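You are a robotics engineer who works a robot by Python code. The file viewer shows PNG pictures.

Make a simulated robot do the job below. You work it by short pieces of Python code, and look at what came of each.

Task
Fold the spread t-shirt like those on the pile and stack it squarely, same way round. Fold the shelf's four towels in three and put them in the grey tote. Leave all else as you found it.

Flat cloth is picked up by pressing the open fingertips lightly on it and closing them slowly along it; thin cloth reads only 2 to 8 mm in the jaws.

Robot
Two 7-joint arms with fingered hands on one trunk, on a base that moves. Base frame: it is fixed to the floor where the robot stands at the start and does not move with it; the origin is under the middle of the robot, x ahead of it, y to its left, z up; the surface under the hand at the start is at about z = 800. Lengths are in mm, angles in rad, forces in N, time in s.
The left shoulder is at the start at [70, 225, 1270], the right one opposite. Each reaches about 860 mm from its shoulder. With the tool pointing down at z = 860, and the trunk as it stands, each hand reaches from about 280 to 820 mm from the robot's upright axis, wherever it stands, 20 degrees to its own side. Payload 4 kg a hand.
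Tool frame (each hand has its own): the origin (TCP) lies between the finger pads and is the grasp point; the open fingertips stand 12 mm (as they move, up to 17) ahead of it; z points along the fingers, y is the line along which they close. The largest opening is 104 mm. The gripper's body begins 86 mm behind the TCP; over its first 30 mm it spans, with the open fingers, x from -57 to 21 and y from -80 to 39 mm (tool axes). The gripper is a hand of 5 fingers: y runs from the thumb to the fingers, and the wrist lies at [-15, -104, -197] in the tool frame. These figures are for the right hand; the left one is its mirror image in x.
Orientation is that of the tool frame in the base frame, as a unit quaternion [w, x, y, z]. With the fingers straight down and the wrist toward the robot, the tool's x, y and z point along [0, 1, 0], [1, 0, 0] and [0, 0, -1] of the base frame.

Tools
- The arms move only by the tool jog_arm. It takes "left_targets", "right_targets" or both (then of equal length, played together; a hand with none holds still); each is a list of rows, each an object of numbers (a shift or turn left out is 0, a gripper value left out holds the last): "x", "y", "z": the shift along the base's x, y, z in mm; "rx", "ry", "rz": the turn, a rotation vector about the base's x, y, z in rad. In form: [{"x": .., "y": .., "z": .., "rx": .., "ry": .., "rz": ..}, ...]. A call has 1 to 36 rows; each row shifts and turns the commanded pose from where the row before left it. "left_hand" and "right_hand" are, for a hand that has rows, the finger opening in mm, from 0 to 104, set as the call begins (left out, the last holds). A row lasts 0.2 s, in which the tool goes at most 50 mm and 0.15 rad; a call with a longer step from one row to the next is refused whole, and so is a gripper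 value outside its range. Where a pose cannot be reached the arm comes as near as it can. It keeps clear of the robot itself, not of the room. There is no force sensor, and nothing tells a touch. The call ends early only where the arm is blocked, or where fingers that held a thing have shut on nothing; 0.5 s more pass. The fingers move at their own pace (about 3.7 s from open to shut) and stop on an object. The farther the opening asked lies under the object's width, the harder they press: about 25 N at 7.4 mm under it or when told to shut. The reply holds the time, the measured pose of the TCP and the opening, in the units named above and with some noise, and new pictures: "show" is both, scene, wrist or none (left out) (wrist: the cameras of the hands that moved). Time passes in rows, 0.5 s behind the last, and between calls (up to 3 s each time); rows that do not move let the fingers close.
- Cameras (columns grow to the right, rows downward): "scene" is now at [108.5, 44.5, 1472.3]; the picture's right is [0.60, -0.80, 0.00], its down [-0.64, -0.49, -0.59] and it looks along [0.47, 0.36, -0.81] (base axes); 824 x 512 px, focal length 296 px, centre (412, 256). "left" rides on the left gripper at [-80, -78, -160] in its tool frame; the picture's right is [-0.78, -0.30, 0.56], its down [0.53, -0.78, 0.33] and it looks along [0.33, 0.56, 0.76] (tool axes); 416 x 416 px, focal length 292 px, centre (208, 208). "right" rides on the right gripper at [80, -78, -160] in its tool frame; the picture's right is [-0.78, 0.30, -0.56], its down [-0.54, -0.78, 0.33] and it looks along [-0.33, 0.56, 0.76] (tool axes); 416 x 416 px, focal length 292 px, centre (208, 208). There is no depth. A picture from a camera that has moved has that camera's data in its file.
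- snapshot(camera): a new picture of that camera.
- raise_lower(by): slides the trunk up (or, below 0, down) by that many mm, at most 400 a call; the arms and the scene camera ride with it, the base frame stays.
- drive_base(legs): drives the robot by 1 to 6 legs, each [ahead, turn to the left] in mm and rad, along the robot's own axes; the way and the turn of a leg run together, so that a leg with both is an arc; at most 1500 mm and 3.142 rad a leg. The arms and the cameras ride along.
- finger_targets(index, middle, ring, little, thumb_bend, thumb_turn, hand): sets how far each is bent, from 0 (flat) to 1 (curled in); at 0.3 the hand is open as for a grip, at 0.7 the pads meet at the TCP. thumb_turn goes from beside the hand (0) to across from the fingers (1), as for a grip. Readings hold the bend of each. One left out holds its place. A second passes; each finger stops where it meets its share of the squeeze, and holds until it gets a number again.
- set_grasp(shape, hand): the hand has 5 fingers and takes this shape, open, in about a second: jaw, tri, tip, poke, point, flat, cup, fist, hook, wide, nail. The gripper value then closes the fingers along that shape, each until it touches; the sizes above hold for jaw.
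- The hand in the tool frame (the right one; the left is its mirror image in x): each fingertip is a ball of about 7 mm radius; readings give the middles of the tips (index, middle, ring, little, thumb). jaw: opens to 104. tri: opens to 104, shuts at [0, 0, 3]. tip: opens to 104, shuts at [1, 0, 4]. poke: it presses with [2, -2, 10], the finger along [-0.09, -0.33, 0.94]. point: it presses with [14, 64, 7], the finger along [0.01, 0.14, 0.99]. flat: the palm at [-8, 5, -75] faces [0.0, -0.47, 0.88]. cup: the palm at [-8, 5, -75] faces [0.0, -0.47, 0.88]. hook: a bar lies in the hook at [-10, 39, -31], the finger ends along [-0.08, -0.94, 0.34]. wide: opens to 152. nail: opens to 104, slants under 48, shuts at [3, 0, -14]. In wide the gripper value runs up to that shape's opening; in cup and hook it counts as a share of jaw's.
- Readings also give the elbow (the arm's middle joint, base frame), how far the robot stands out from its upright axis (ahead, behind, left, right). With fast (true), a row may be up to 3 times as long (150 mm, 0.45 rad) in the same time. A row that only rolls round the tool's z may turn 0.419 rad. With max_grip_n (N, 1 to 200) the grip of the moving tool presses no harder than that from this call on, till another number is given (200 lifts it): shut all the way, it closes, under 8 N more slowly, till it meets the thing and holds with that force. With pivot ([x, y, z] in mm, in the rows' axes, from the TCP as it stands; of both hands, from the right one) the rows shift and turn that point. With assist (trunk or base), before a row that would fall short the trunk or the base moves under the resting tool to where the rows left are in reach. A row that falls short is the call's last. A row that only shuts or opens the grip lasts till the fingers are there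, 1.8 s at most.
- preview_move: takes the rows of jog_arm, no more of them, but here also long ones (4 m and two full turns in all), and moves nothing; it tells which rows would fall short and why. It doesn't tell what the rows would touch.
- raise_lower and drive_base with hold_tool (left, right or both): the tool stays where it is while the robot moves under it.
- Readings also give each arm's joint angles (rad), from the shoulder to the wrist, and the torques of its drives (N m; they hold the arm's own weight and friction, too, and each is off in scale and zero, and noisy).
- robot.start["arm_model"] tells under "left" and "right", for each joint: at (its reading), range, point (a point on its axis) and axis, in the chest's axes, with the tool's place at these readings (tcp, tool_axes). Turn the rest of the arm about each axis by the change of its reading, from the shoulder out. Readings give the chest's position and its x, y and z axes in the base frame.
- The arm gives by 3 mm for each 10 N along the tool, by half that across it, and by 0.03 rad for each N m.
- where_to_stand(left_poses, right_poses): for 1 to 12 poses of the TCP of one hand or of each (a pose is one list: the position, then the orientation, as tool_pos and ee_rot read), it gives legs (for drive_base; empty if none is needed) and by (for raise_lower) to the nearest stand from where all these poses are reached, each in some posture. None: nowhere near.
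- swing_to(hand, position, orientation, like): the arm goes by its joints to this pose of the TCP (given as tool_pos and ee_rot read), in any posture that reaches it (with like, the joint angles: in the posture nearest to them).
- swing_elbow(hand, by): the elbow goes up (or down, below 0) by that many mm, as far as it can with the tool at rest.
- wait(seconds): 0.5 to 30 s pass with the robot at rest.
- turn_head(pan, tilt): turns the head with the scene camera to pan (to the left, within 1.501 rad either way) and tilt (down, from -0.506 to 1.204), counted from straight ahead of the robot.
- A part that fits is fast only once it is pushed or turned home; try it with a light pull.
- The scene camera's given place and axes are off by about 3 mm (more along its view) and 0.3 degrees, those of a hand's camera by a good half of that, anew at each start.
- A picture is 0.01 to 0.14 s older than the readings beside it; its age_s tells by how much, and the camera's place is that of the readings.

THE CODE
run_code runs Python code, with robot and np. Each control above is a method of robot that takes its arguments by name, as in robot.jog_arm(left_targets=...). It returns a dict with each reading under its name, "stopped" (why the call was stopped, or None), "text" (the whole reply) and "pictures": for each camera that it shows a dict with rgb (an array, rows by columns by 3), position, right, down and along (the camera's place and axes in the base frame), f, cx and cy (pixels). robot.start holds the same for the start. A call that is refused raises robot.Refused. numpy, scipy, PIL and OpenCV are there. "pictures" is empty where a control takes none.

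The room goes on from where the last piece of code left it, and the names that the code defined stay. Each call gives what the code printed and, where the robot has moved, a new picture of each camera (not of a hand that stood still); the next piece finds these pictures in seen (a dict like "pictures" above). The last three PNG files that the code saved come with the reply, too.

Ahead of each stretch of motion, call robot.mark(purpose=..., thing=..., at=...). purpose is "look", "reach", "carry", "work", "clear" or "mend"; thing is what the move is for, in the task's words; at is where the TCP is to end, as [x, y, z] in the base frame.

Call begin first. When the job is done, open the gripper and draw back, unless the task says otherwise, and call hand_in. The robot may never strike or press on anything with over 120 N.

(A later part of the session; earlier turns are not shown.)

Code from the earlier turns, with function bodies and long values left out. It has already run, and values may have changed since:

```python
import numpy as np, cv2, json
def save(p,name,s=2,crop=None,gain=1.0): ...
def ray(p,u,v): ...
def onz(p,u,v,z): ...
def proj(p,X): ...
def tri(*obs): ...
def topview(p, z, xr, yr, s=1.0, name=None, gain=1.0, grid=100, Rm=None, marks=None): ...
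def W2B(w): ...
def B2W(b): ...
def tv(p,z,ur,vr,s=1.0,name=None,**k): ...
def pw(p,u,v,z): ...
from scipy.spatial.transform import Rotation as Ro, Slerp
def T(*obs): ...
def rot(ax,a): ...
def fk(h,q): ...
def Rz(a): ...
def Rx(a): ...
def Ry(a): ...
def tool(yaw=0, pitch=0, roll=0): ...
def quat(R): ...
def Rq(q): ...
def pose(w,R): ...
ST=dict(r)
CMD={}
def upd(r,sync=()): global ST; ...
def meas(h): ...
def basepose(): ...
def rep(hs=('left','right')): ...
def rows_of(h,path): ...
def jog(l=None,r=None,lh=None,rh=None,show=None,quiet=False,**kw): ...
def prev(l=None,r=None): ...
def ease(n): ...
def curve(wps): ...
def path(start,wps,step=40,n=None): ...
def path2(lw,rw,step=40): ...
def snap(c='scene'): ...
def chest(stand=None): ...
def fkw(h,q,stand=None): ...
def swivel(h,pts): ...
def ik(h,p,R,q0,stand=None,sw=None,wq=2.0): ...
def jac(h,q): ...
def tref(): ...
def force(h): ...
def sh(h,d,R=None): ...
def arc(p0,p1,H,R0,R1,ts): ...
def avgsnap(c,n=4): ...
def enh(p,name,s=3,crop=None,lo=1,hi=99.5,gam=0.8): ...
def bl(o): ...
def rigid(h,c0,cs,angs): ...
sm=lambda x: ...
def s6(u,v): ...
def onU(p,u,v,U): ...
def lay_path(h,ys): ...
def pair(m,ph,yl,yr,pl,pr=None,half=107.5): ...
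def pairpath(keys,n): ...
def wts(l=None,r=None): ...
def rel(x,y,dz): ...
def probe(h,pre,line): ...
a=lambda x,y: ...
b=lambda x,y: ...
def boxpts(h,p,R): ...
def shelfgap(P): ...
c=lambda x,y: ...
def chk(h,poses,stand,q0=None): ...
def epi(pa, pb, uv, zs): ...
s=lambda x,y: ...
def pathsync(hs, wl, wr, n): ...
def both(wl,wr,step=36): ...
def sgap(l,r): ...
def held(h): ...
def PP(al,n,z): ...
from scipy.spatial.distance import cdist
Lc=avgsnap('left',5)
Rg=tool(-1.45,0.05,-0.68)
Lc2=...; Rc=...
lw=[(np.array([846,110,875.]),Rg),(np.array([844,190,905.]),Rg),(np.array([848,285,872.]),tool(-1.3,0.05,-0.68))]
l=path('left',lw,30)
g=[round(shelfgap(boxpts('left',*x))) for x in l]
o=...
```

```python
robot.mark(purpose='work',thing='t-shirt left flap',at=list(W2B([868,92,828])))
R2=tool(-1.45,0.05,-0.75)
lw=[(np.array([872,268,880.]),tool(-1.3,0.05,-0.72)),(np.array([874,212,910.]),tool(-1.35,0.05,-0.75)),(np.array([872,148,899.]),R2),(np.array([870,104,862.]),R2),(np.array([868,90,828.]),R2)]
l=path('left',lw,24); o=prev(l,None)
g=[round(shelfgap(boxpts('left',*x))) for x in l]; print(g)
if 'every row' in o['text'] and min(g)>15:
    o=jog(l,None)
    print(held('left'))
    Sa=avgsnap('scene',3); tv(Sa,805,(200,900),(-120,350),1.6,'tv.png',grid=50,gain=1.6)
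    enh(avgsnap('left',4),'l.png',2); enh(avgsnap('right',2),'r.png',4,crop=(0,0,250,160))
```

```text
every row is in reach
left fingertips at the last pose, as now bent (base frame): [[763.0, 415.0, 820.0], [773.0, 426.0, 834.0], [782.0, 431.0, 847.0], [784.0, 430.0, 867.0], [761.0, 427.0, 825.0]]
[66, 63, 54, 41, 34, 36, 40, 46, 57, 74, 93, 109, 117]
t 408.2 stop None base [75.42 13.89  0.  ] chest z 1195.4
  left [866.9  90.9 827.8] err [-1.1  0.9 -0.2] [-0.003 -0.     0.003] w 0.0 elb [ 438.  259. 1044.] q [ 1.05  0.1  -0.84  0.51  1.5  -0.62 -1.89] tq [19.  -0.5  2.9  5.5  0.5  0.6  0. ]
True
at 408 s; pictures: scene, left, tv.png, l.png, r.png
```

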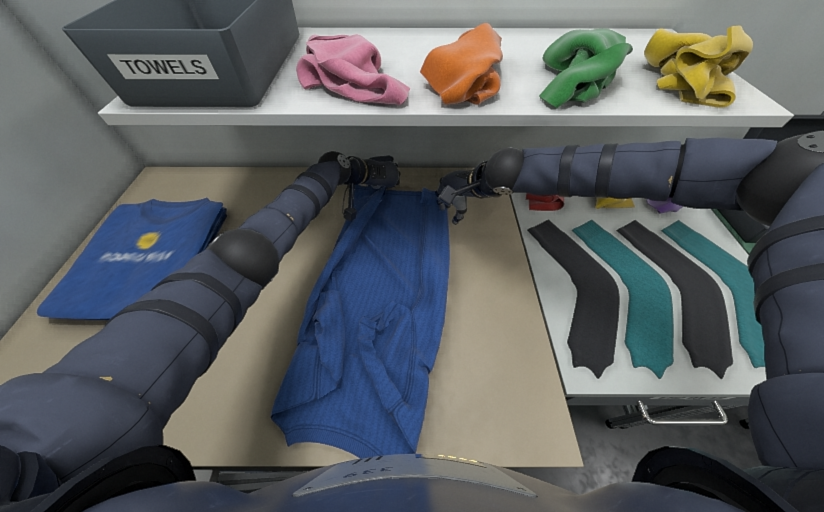

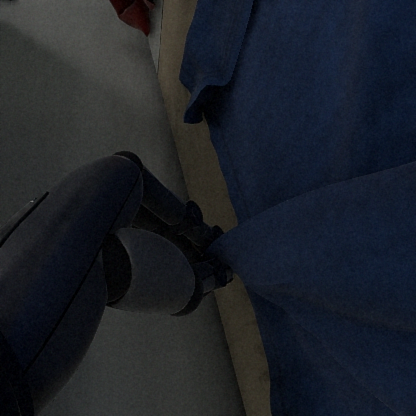

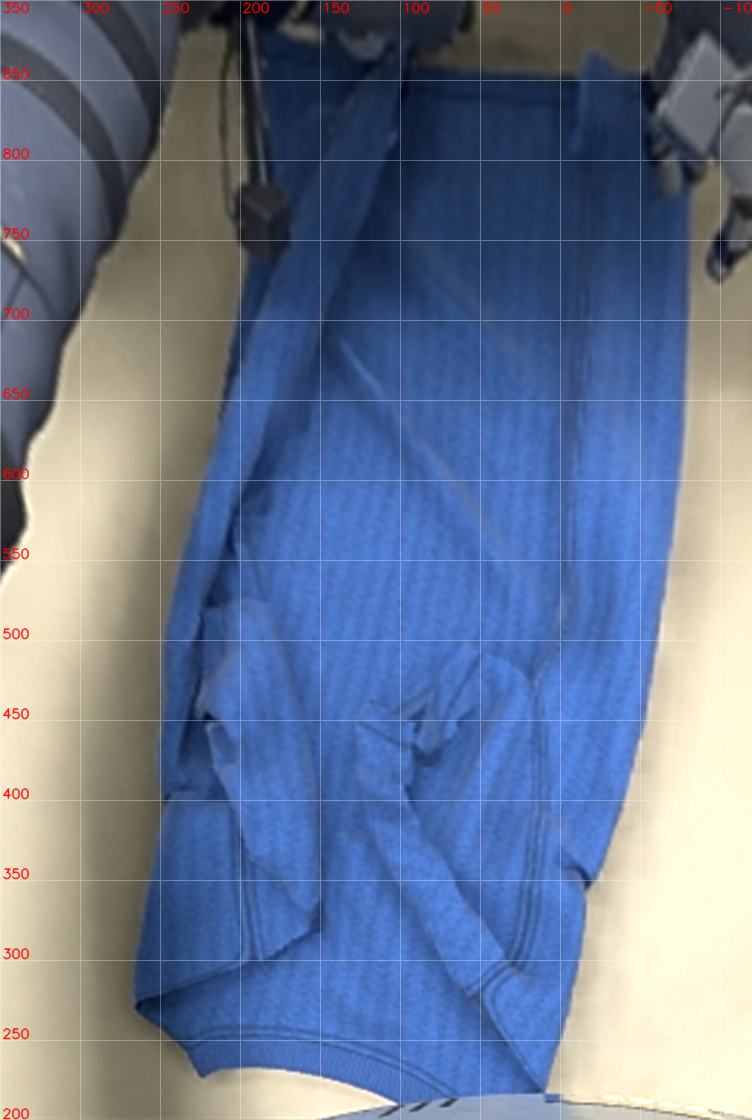

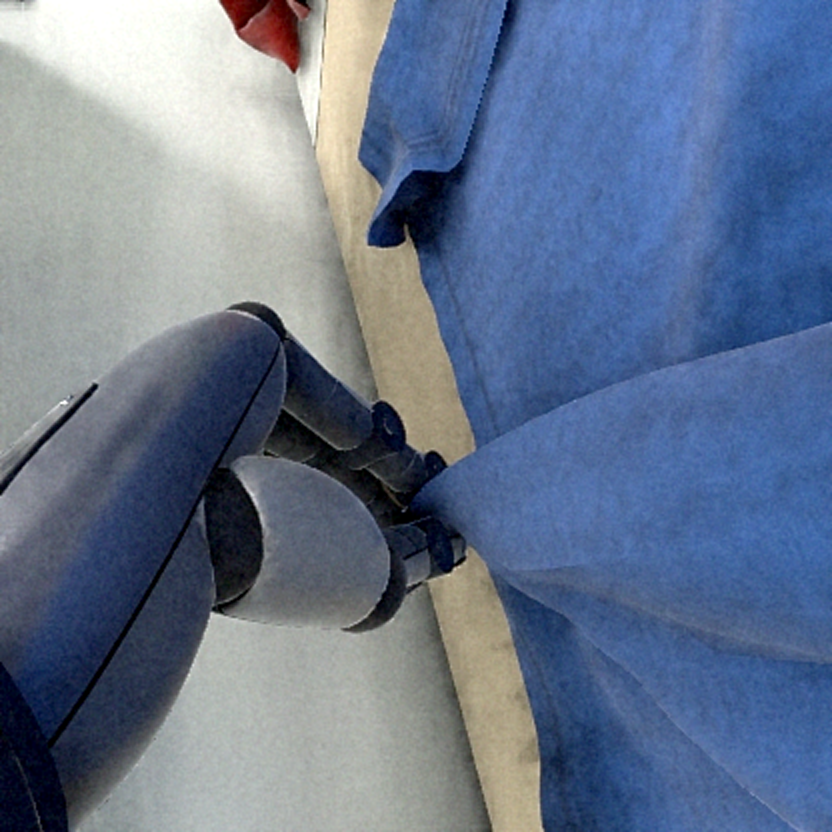

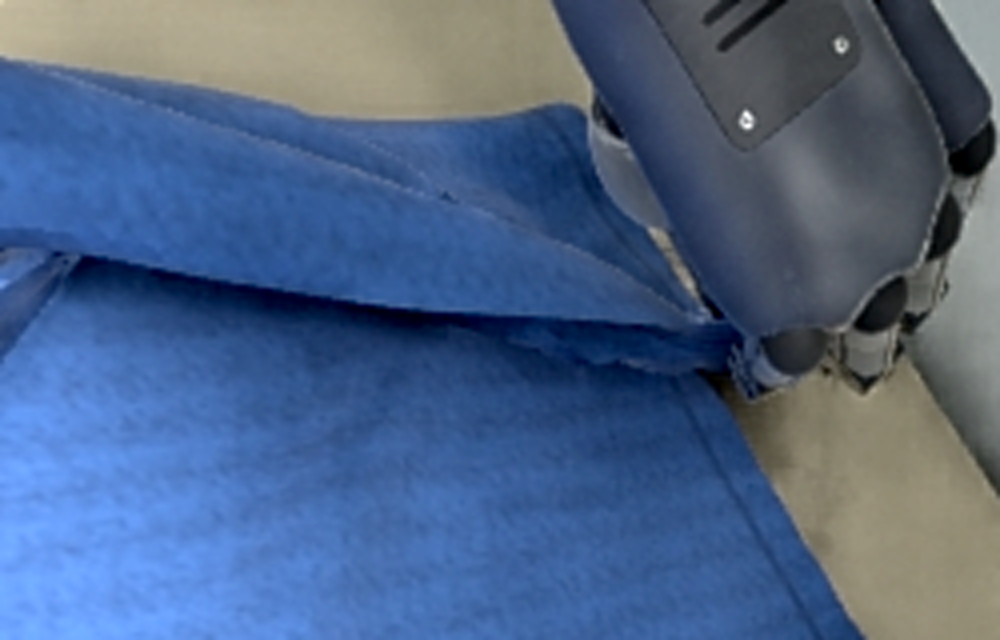

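```python
robot.mark(purpose='clear',thing='t-shirt left flap',at=list(W2B([740,215,890])))
l1=path('left',[(np.array([867,88,823.]),R2),(np.array([867,82,826.]),R2),(np.array([860,80,850.]),R2)],n=8)
l2=path(l1[-1],[(np.array([815,130,885.]),tool(-1.0,0.05,-0.4)),(np.array([740,215,890.]),tool(-0.5,0.05,0.0))],step=38)
l=l1+l2; o=prev(l,None)
g=[round(shelfgap(boxpts('left',*x))) for x in l]; print(g)
if 'every row' in o['text'] and min(g)>15:
    o=jog(l,None,lh=34)
    Sa=avgsnap('scene',3); tv(Sa,805,(200,900),(-120,350),1.6,'tv.png',grid=50,gain=1.6)
    enh(avgsnap('left',4),'l.png',2); enh(avgsnap('right',2),'r.png',2)
```

```text
every row is in reach
left fingertips at the last pose, as now bent (base frame): [[600.0, 477.0, 886.0], [598.0, 498.0, 887.0], [599.0, 514.0, 890.0], [602.0, 528.0, 903.0], [590.0, 485.0, 887.0]]
[119, 121, 118, 114, 109, 103, 97, 95, 89, 76, 61, 49, 41, 38, 37, 37, 38, 40, 41]
t 412.7 stop None base [75.42 13.89  0.  ] chest z 1195.6
  left [738.2 215.9 890.1] err [-1.8  0.9  0.1] [-0.003  0.    -0.001] w 34.6 elb [ 373.  429. 1047.] q [ 0.95  0.65 -0.9   1.4   1.02 -1.02  0.04] tq [15.6  2.7  6.   4.  -0.1  0.9  0.1]
at 413 s; pictures: scene, left, tv.png, l.png, r.png
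```

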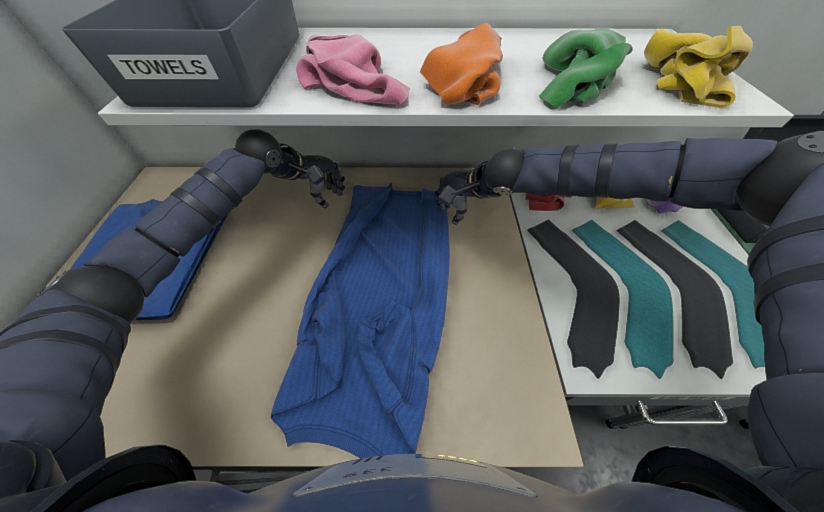

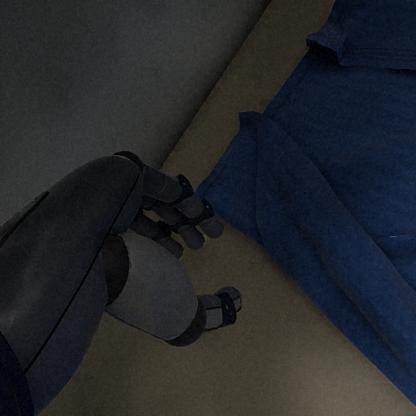

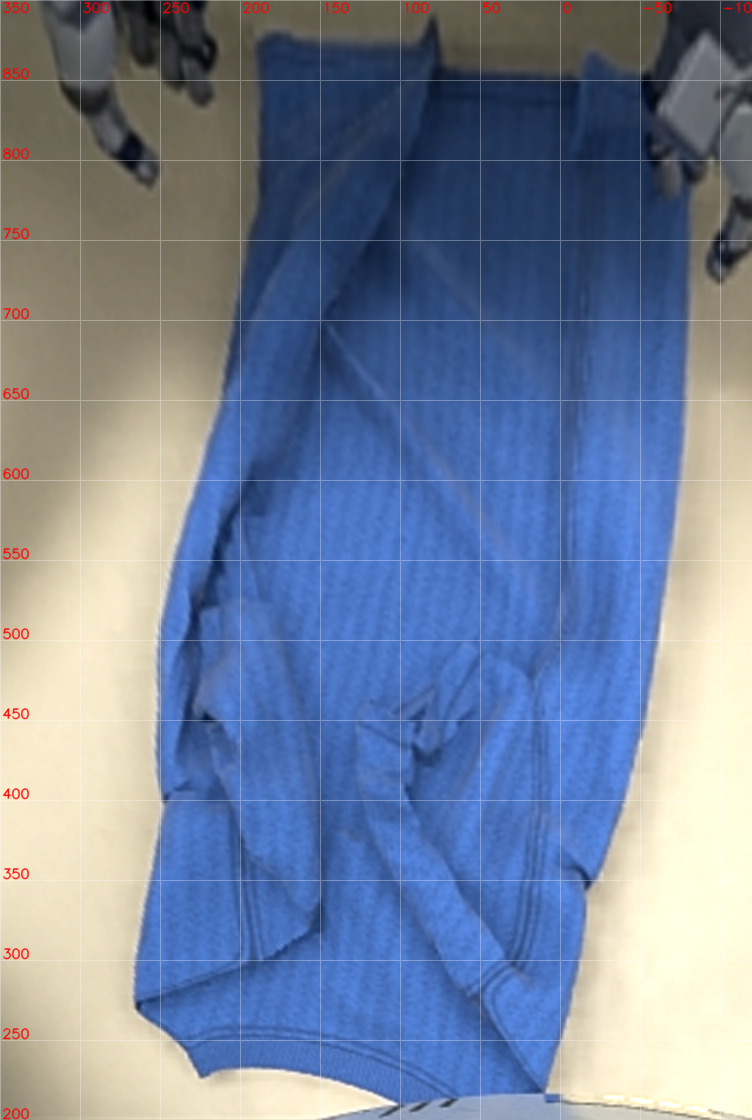

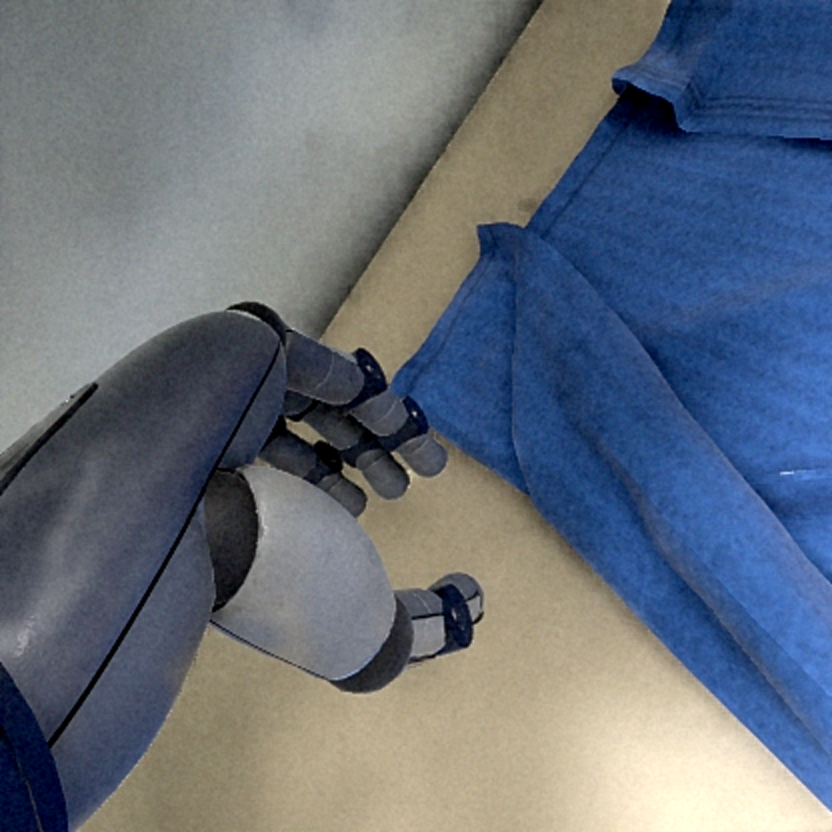

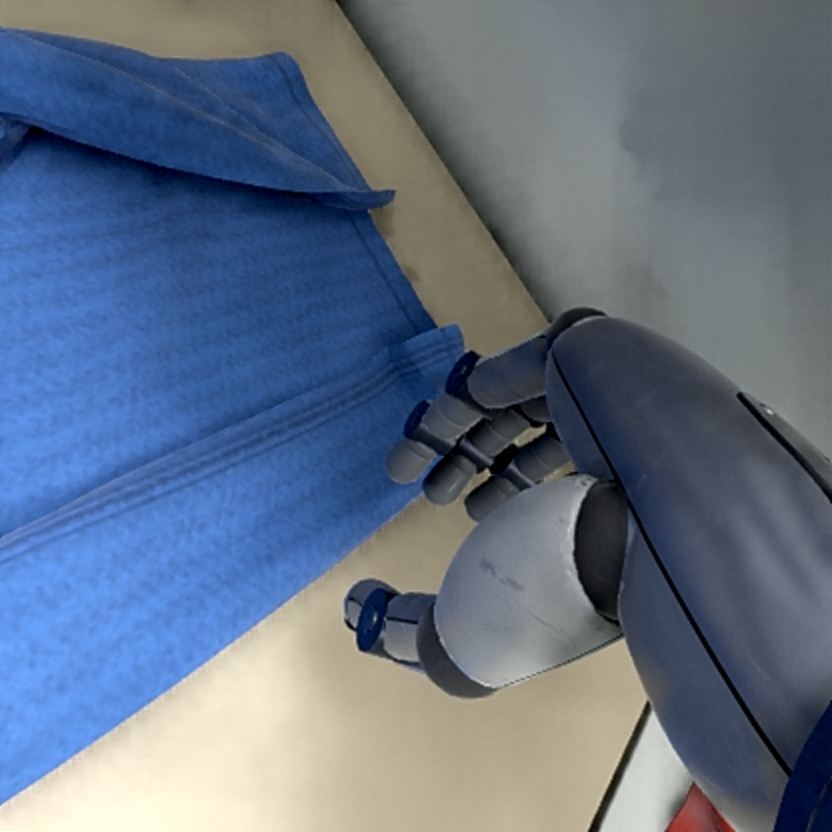

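```python
r=path('right',[(np.array([600,-35,886.]),tool(0.7,0.02,0)),(np.array([510,15,872.]),tool(0.9,0.0,0))],36); o=prev(None,r)
print([round(shelfgap(boxpts('right',*x))) for x in r])
if 'every row' in o['text']:
    robot.mark(purpose='reach',thing='t-shirt right underarm',at=list(W2B([495,25,820])))
    o=jog(None,r)
    Rc2=avgsnap('right',3); enh(Rc2,'r.png',2.5)
    enh(Sa,'z.png',8,crop=(350,270,460,400))
```

```text
every row is in reach
right fingertips at the last pose, as now bent (base frame): [[464.0, 236.0, 869.0], [480.0, 231.0, 869.0], [496.0, 228.0, 873.0], [512.0, 226.0, 885.0], [457.0, 187.0, 870.0]]
[43, 45, 59, 81, 106, 126, 134]
t 414.6 stop None base [75.42 13.89  0.  ] chest z 1196.3
  right [509.1  14.9 873.3] err [-0.9 -0.1  1.3] [ 0.    -0.     0.003] w 32.5 elb [ 438. -365. 1185.] q [ 1.56  0.55 -1.99  2.08  0.77 -0.76  1.  ] tq [10.7  0.   7.5  0.7 -0.4  0.6 -0.1]
at 415 s; pictures: scene, right, r.png, z.png
```

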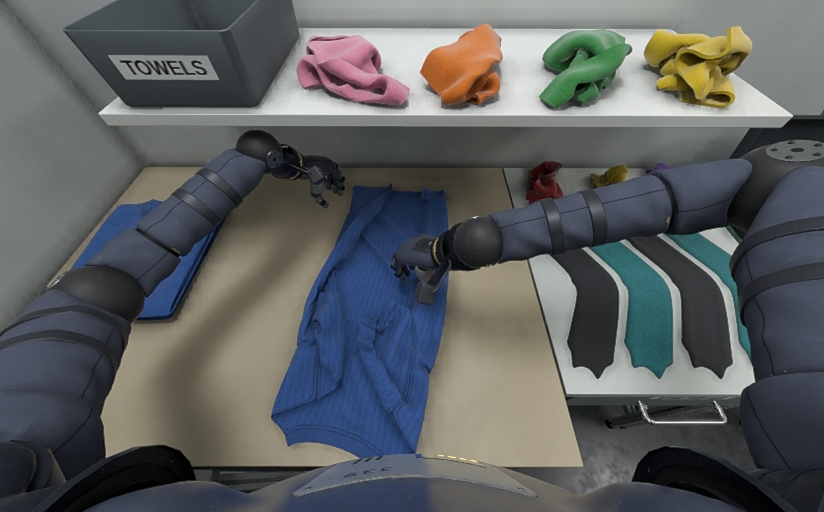

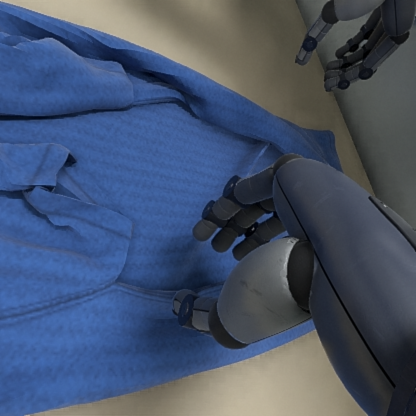

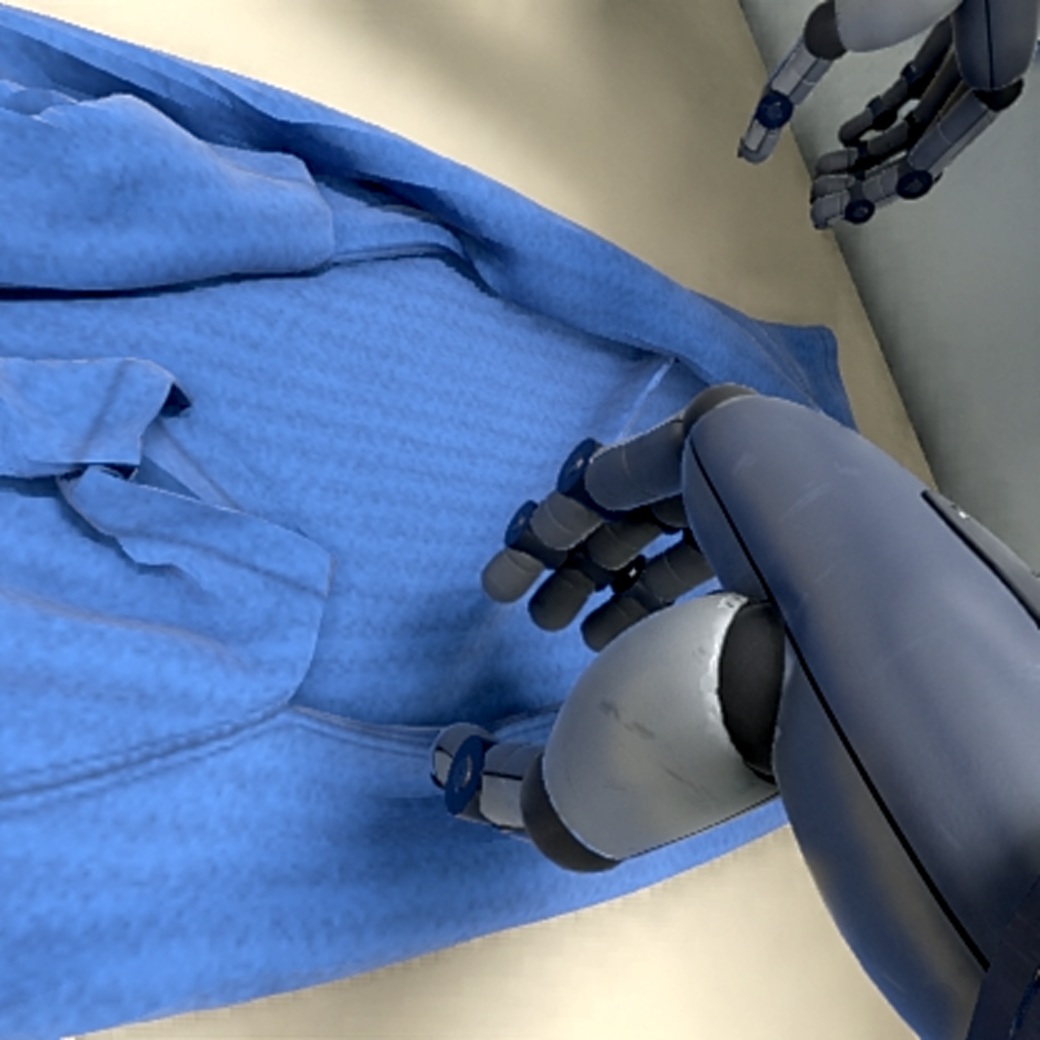

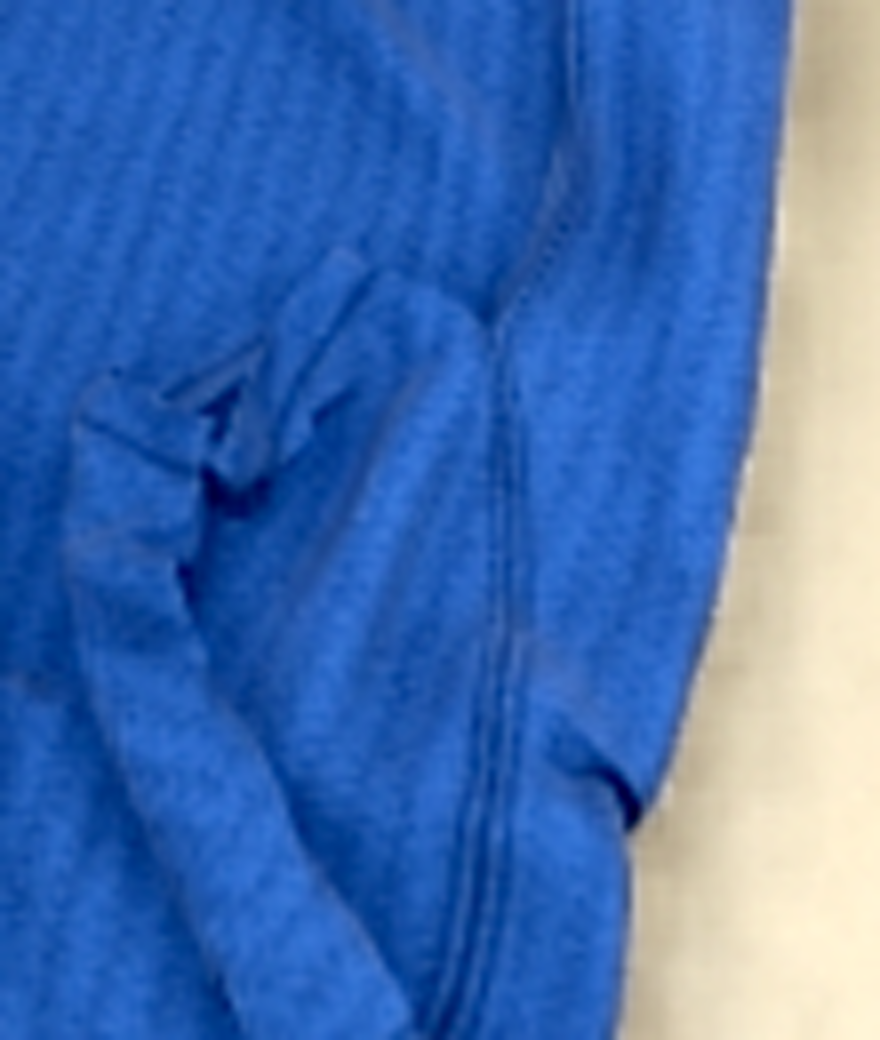

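```python
def SZ(x,y): return (350+(x+.5)/8-.5,270+(y+.5)/8-.5)
def RZ(x,y): return ((x+.5)/2.5-.5,(y+.5)/2.5-.5)
for nm,sz,rz in [('armpit',(492,322),(292,707)),('cuffcorner',(348,250),(329,553)),('cuff far',(108,372),(172,378)),('cuff fold',(238,490),(60,483)),('seam kink',(575,150),(480,725))]:
    print(nm,T((Sa,*SZ(*sz)),(Rc2,*RZ(*rz))))
for rz in [(350,720),(430,735),(550,706),(330,600),(310,670)]:
    print(rz,[pw(Rc2,*RZ(*rz),z).round() for z in (806,815)])
```

```text
armpit (array([466.8,  17.9, 827.5]), [0.1, 0.1])
cuffcorner (array([477. ,  54.9, 848.6]), [0.0, 0.0])
cuff far (array([448.6, 115.4, 833.9]), [1.2, 1.2])
cuff fold (array([416.6,  80.5, 840.2]), [0.6, 0.6])
seam kink (array([444.9,   1.2, 957.3]), [1.3, 1.3])
(350, 720) [array([491.,  11., 806.]), array([488.,  11., 815.])]
(430, 735) [array([518.,   0., 806.]), array([513.,   0., 815.])]
(550, 706) [array([570.,  -1., 806.]), array([563.,  -1., 815.])]
(330, 600) [array([492.,  51., 806.]), array([489.,  49., 815.])]
(310, 670) [array([482.,  29., 806.]), array([478.,  28., 815.])]
at 415 s; pictures: none, as the robot has not moved
```

```python
Rq=tool(0.15,0.0,0)
r=path('right',[(np.array([484,38,864.]),Rq)],36); o=prev(None,r)
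if 'every row' in o['text']:
    o=jog(None,r)
    Rc3=avgsnap('right',3); enh(Rc3,'r.png',2.5)
```

```text
every row is in reach
right fingertips at the last pose, as now bent (base frame): [[448.0, 240.0, 861.0], [457.0, 226.0, 861.0], [466.0, 212.0, 865.0], [476.0, 200.0, 877.0], [409.0, 209.0, 862.0]]
t 416.5 stop None base [75.42 13.89  0.  ] chest z 1195.5
Traceback (most recent call last):
  File "code151", line 4, in <module>
    o=jog(None,r)
  File "code9", line 36, in jog
    if not quiet or o['stopped']: rep([h for h,pa in(('left',l),('right',r)) if pa is not None])
                                  ~~~^^^^^^^^^^^^^^^^^^^^^^^^^^^^^^^^^^^^^^^^^^^^^^^^^^^^^^^^^^^
  File "code9", line 13, in rep
    p,R=meas(h)
        ~~~~^^^
  File "code9", line 7, in meas
    def meas(h): return B2W(ST[h+'_tool_pos']), RW.T@Rq(ST[h+'_ee_rot'])
                                                     ~~^^^^^^^^^^^^^^^^^
TypeError: 'numpy.ndarray' object is not callable
at 416 s; pictures: scene, right
```

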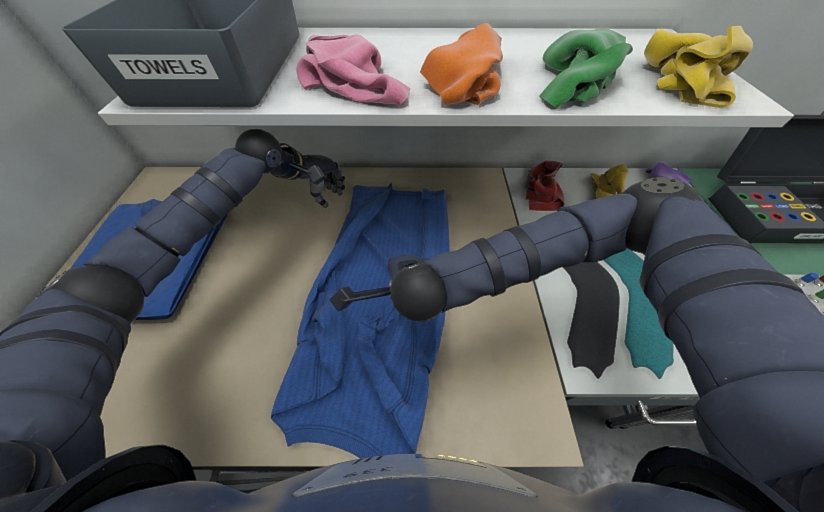

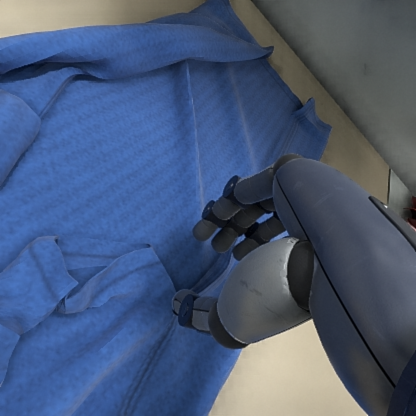

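```python
def Rq(q): return Ro.from_quat([q[1],q[2],q[3],q[0]]).as_matrix()
import types,builtins
used=set()
def walk(co):
    import dis
    for ins in dis.get_instructions(co):
        if ins.opname=='LOAD_GLOBAL': used.add(ins.argval)
    for c_ in co.co_consts:
        if isinstance(c_,types.CodeType): walk(c_)
for k_,v_ in list(globals().items()):
    if isinstance(v_,types.FunctionType) and v_.__code__.co_filename.startswith('code'): walk(v_.__code__)
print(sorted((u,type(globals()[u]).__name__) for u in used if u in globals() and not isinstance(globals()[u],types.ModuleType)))
rep()
Rc3=avgsnap('right',3); enh(Rc3,'r.png',4,crop=(0,200,260,400))
```

```text
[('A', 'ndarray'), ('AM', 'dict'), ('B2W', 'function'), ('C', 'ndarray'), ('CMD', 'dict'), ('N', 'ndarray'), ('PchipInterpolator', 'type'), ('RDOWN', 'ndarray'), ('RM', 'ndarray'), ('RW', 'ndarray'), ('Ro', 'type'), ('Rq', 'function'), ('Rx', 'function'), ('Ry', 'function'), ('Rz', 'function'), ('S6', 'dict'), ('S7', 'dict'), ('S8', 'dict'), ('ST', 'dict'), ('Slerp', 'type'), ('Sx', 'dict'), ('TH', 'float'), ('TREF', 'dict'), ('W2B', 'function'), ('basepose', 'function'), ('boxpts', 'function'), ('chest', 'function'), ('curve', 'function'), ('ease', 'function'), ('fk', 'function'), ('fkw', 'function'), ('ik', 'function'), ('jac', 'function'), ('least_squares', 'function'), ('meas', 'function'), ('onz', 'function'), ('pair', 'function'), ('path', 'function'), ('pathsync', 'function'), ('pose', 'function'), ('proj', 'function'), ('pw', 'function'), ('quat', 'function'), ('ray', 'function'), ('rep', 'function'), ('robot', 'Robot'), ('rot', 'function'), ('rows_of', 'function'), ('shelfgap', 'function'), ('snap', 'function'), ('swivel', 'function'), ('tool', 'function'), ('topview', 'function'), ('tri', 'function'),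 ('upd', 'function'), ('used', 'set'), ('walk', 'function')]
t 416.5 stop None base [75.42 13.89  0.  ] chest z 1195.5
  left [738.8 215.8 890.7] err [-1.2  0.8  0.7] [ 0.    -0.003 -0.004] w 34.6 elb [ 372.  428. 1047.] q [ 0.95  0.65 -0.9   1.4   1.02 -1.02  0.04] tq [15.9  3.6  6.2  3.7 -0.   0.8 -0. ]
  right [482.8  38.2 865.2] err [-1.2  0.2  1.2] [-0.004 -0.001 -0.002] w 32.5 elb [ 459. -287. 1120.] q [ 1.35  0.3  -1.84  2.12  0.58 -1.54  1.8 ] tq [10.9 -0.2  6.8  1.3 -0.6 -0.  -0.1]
at 416 s; pictures: r.png
```

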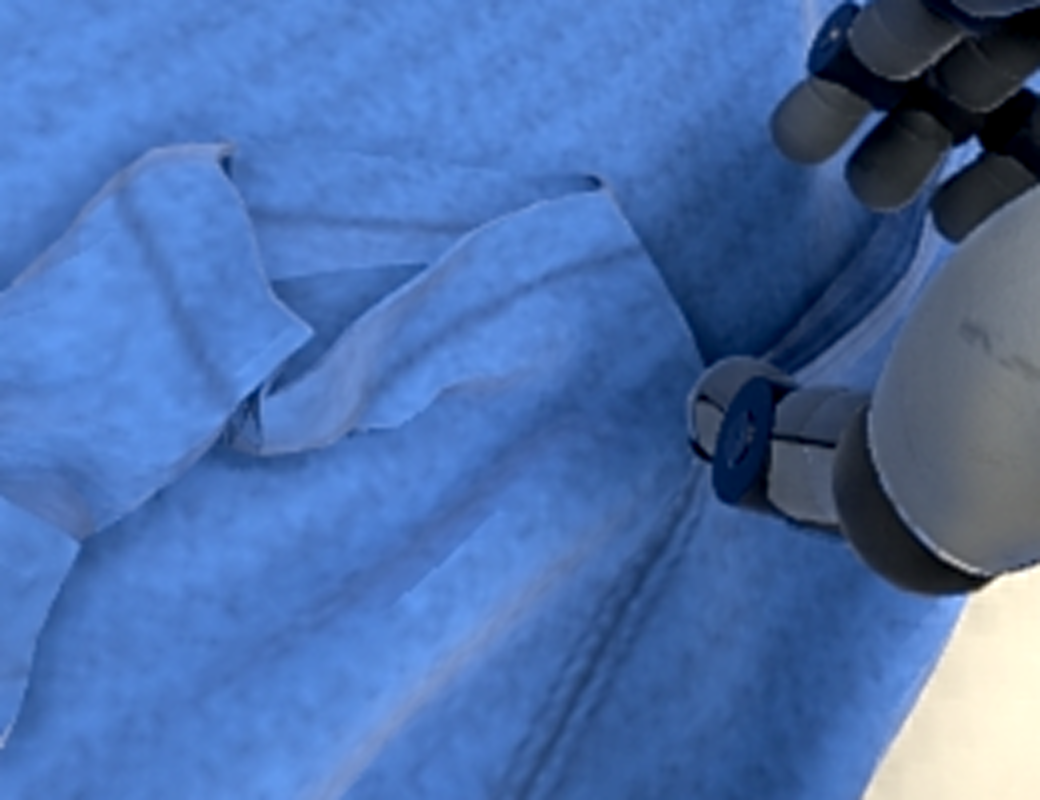

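```python
def R3(x,y): return ((x+.5)/4-.5,200+(y+.5)/4-.5)
print('corner',T((Rc2,*RZ(329,553)),(Rc3,*R3(606,185))))
print('far',T((Rc2,*RZ(172,378)),(Rc3,*R3(228,145))))
print('fold',T((Rc2,*RZ(60,483)),(Rc3,*R3(258,452))))
print('tip',T((Rc2,*RZ(137,465)),(Rc3,*R3(313,332))))
for z in (806,812,820): print(z,pw(Rc2,*RZ(292,707),z).round(),pw(Rc3,*R3(712,455),z).round(),pw(Rc2,*RZ(320,630),z).round(),pw(Rc3,*R3(690,335),z).round())
```

```text
corner (array([490.4,  63.3, 818.8]), [0.5, 0.5])
far (array([450.6, 118.1, 828.2]), [1.6, 1.6])
fold (array([418.8,  85.6, 828.7]), [0.6, 0.6])
tip (array([436.7,  90.2, 828.7]), [0.3, 0.3])
806 [474.  19. 806.] [466.  12. 806.] [487.  41. 806.] [483.  28. 806.]
812 [472.  19. 812.] [464.  14. 812.] [485.  40. 812.] [480.  30. 812.]
820 [469.  18. 820.] [461.  18. 820.] [482.  39. 820.] [477.  33. 820.]
at 416 s; pictures: none, as the robot has not moved
```

```python
Ra=tool(0.15,0.0,0)
r=path('right',[(np.array([481,52,840.]),Ra),(np.array([481,53,817.])  ,Ra)],18); o=prev(None,r)
if 'every row' in o['text']:
    o=jog(None,r,quiet=True)
    o=jog(None,[r[-1]]*2,rh=0)
    print(held('right'),ST['right_fingertips'])
    r=path('right',[(np.array([483,58,830.]),Ra)],12)
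    robot.mark(purpose='work',thing='t-shirt right flap',at=list(W2B([490,100,826])))
    o=jog(None,r)
    enh(avgsnap('right',2),'r.png',2.5)
```

```text
every row is in reach
right fingertips at the last pose, as now bent (base frame): [[439.0, 253.0, 814.0], [448.0, 238.0, 814.0], [457.0, 225.0, 818.0], [467.0, 213.0, 830.0], [401.0, 222.0, 815.0]]
t 419.9 stop None base [75.42 13.89  0.  ] chest z 1196.4
  right [480.1  53.  817.9] err [-0.9  0.   0.9] [-0.004 -0.001 -0.   ] w 0.0 elb [ 454. -269. 1091.] q [ 1.26  0.24 -1.91  2.02  0.48 -1.5   1.83] tq [10.4 -0.6  6.8  1.7 -0.6 -0.2 -0. ]
True [[6.2, 3.7, 3.0], [-12.6, 0.8, 3.0], [-26.4, 0.0, 0.0], [-43.6, 2.1, -11.7], [0.2, -7.4, 4.1]]
t 420.6 stop None base [75.42 13.89  0.  ] chest z 1196.4
  right [482.4  57.6 830.7] err [-0.6 -0.4  0.7] [-0.007 -0.001  0.001] w 0.0 elb [ 457. -265. 1097.] q [ 1.28  0.23 -1.88  2.02  0.51 -1.52  1.81] tq [10.5 -1.6  6.6  1.6 -0.6 -0.2 -0.1]
at 421 s; pictures: scene, right, r.png
```

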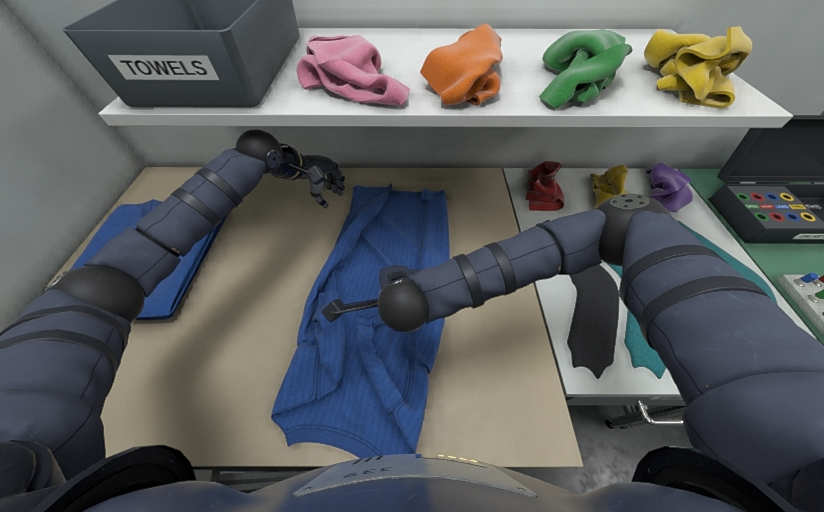

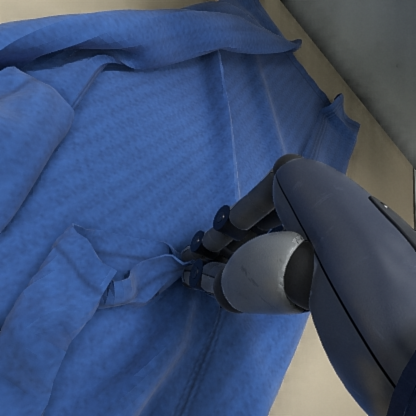

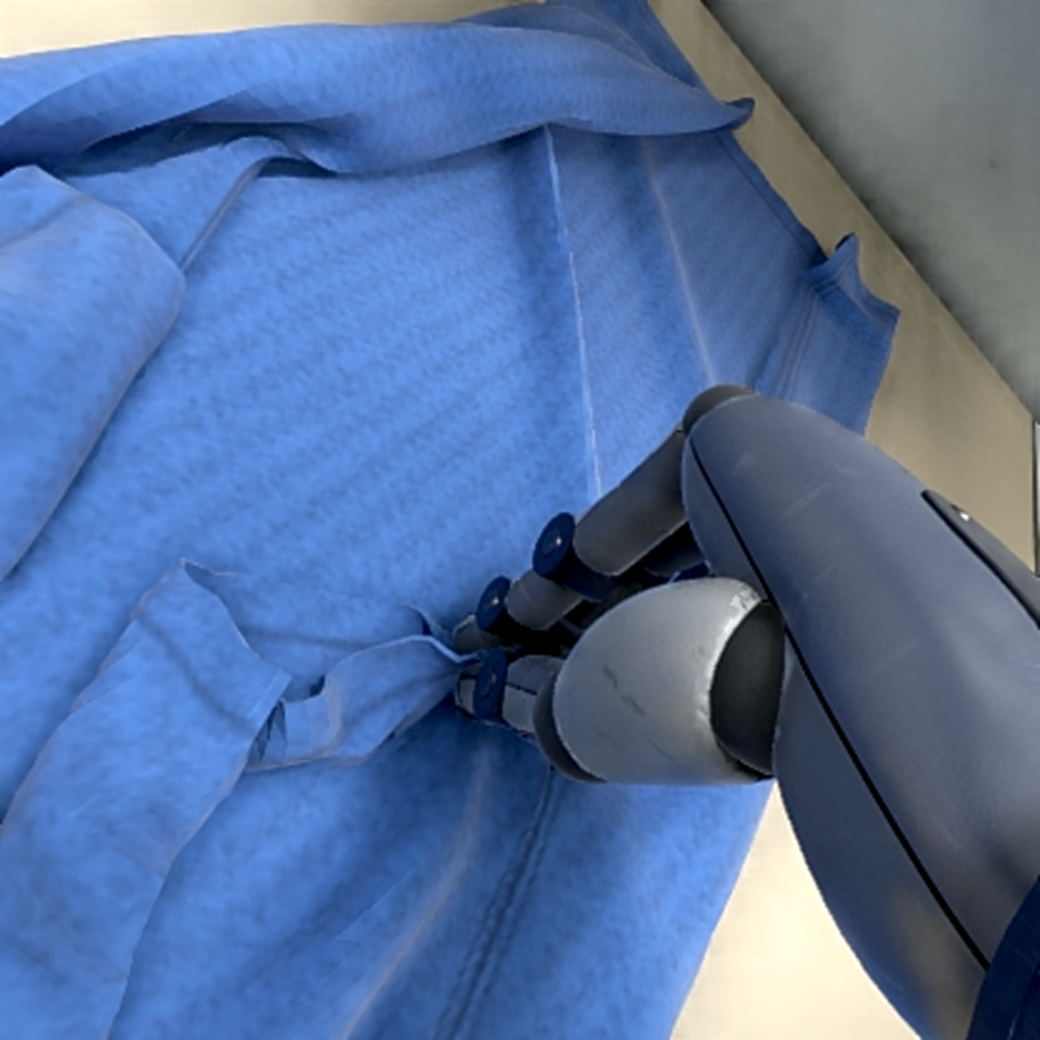

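```python
r=path('right',[(np.array([478,85,832.]),Ra),(np.array([472,108,824.]),Ra)],14); o=prev(None,r)
if 'every row' in o['text']:
    o=jog(None,r)
    Sb=avgsnap('scene',3); tv(Sb,805,(200,900),(-120,350),1.6,'tv.png',grid=50,gain=1.6)
    enh(avgsnap('right',2),'r.png',2)
```

```text
every row is in reach
right fingertips at the last pose, as now bent (base frame): [[392.0, 290.0, 821.0], [400.0, 274.0, 821.0], [407.0, 259.0, 825.0], [417.0, 247.0, 837.0], [387.0, 279.0, 821.0]]
t 423.3 stop None base [75.42 13.89  0.  ] chest z 1195.6
  right [471.3 107.8 824.6] err [-0.7 -0.2  0.6] [-0.007 -0.001  0.001] w 0.0 elb [ 457. -213. 1084.] q [ 1.24  0.07 -1.86  1.91  0.52 -1.55  1.83] tq [10.3 -1.5  6.8  1.4 -0.6 -0.2  0. ]
at 424 s; pictures: scene, right, tv.png, r.png
```

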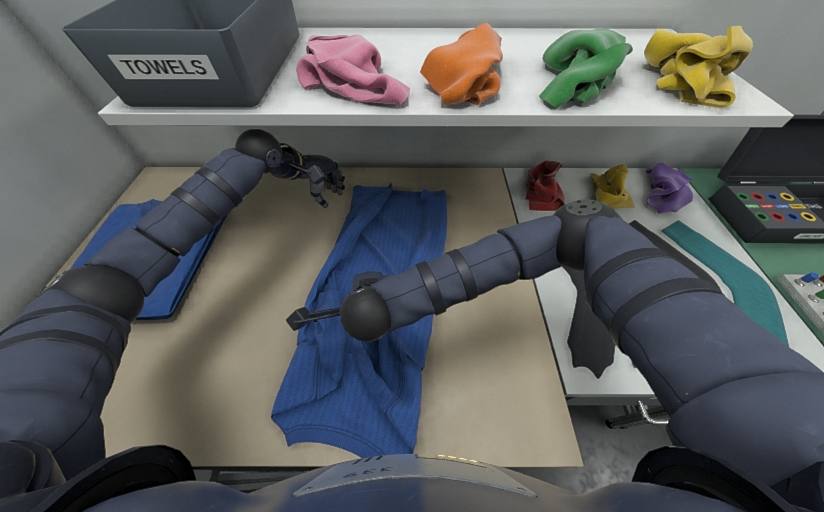

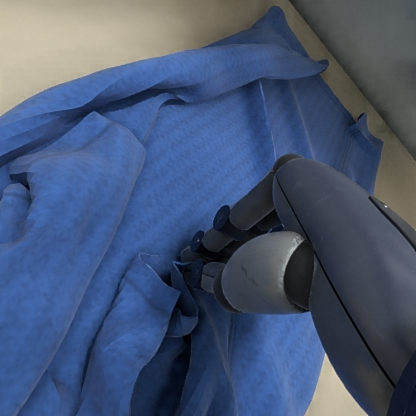

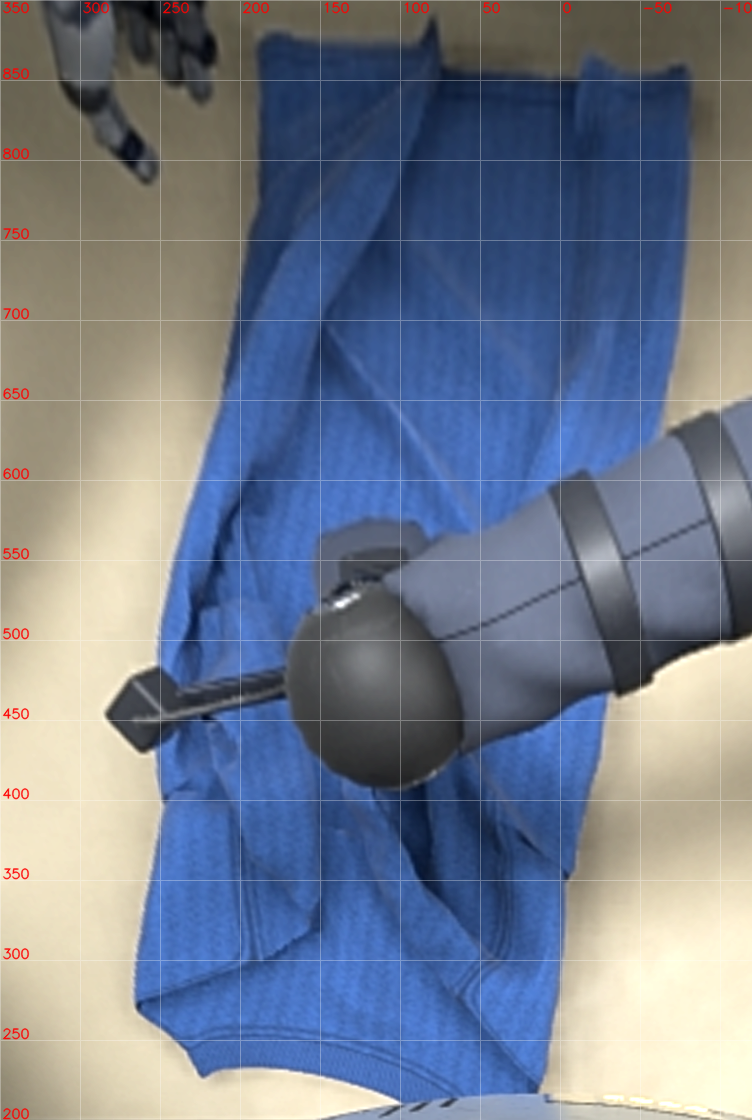

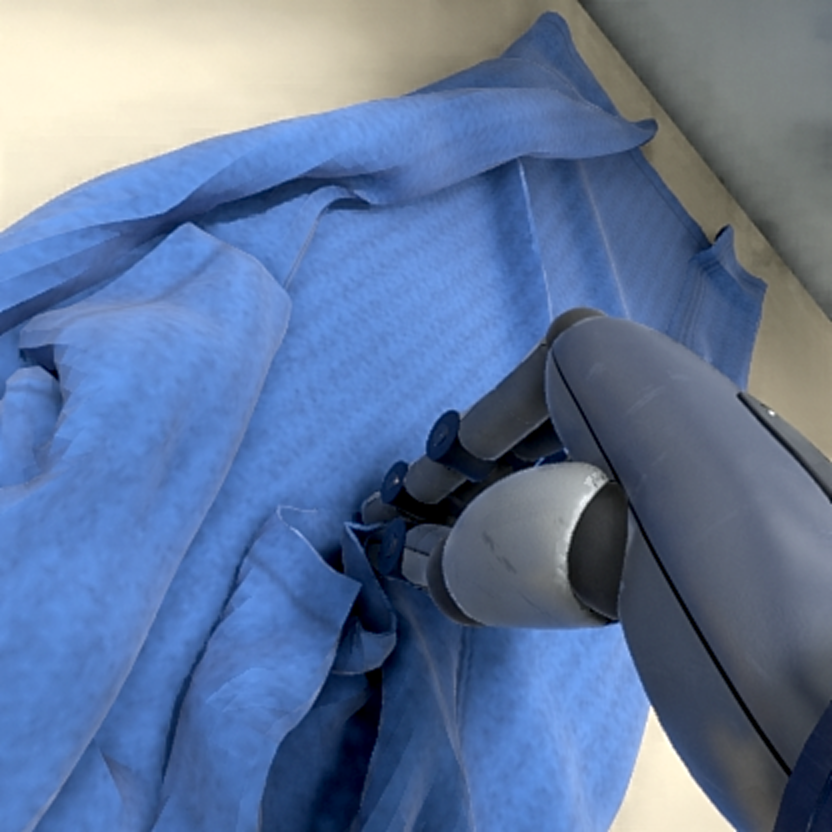

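```python
Rd1=avgsnap('right',3)
robot.mark(purpose='clear',thing='t-shirt right sleeve',at=list(W2B([430,95,890])))
r=path('right',[(np.array([472,108,825.]),Ra),(np.array([472,108,834.]),Ra)],n=5)
r=r+path(r[-1],[(np.array([468,106,862.]),tool(0.3,0)),(np.array([440,90,890.]),tool(0.75,0.0))],30)
o=prev(None,r)
if 'every row' in o['text']:
    o=jog(None,r,rh=34)
    Sb=avgsnap('scene',3); tv(Sb,805,(200,900),(-120,350),1.6,'tv.png',grid=50,gain=1.6)
    Rd2=avgsnap('right',3); enh(Rd2,'r.png',2.5)
```

```text
every row is in reach
right fingertips at the last pose, as now bent (base frame): [[365.0, 260.0, 887.0], [381.0, 251.0, 887.0], [395.0, 242.0, 891.0], [410.0, 237.0, 903.0], [368.0, 248.0, 887.0]]
t 426.3 stop None base [75.42 13.89  0.  ] chest z 1195.6
  right [440.   89.3 890.9] err [ 0.  -0.7  0.9] [-0.002  0.001  0.001] w 33.9 elb [ 466. -283. 1149.] q [ 1.44  0.29 -1.84  2.18  0.65 -1.2   1.37] tq [10.3 -0.8  7.5  1.4 -0.6  0.2 -0. ]
at 426 s; pictures: scene, right, tv.png, r.png
```

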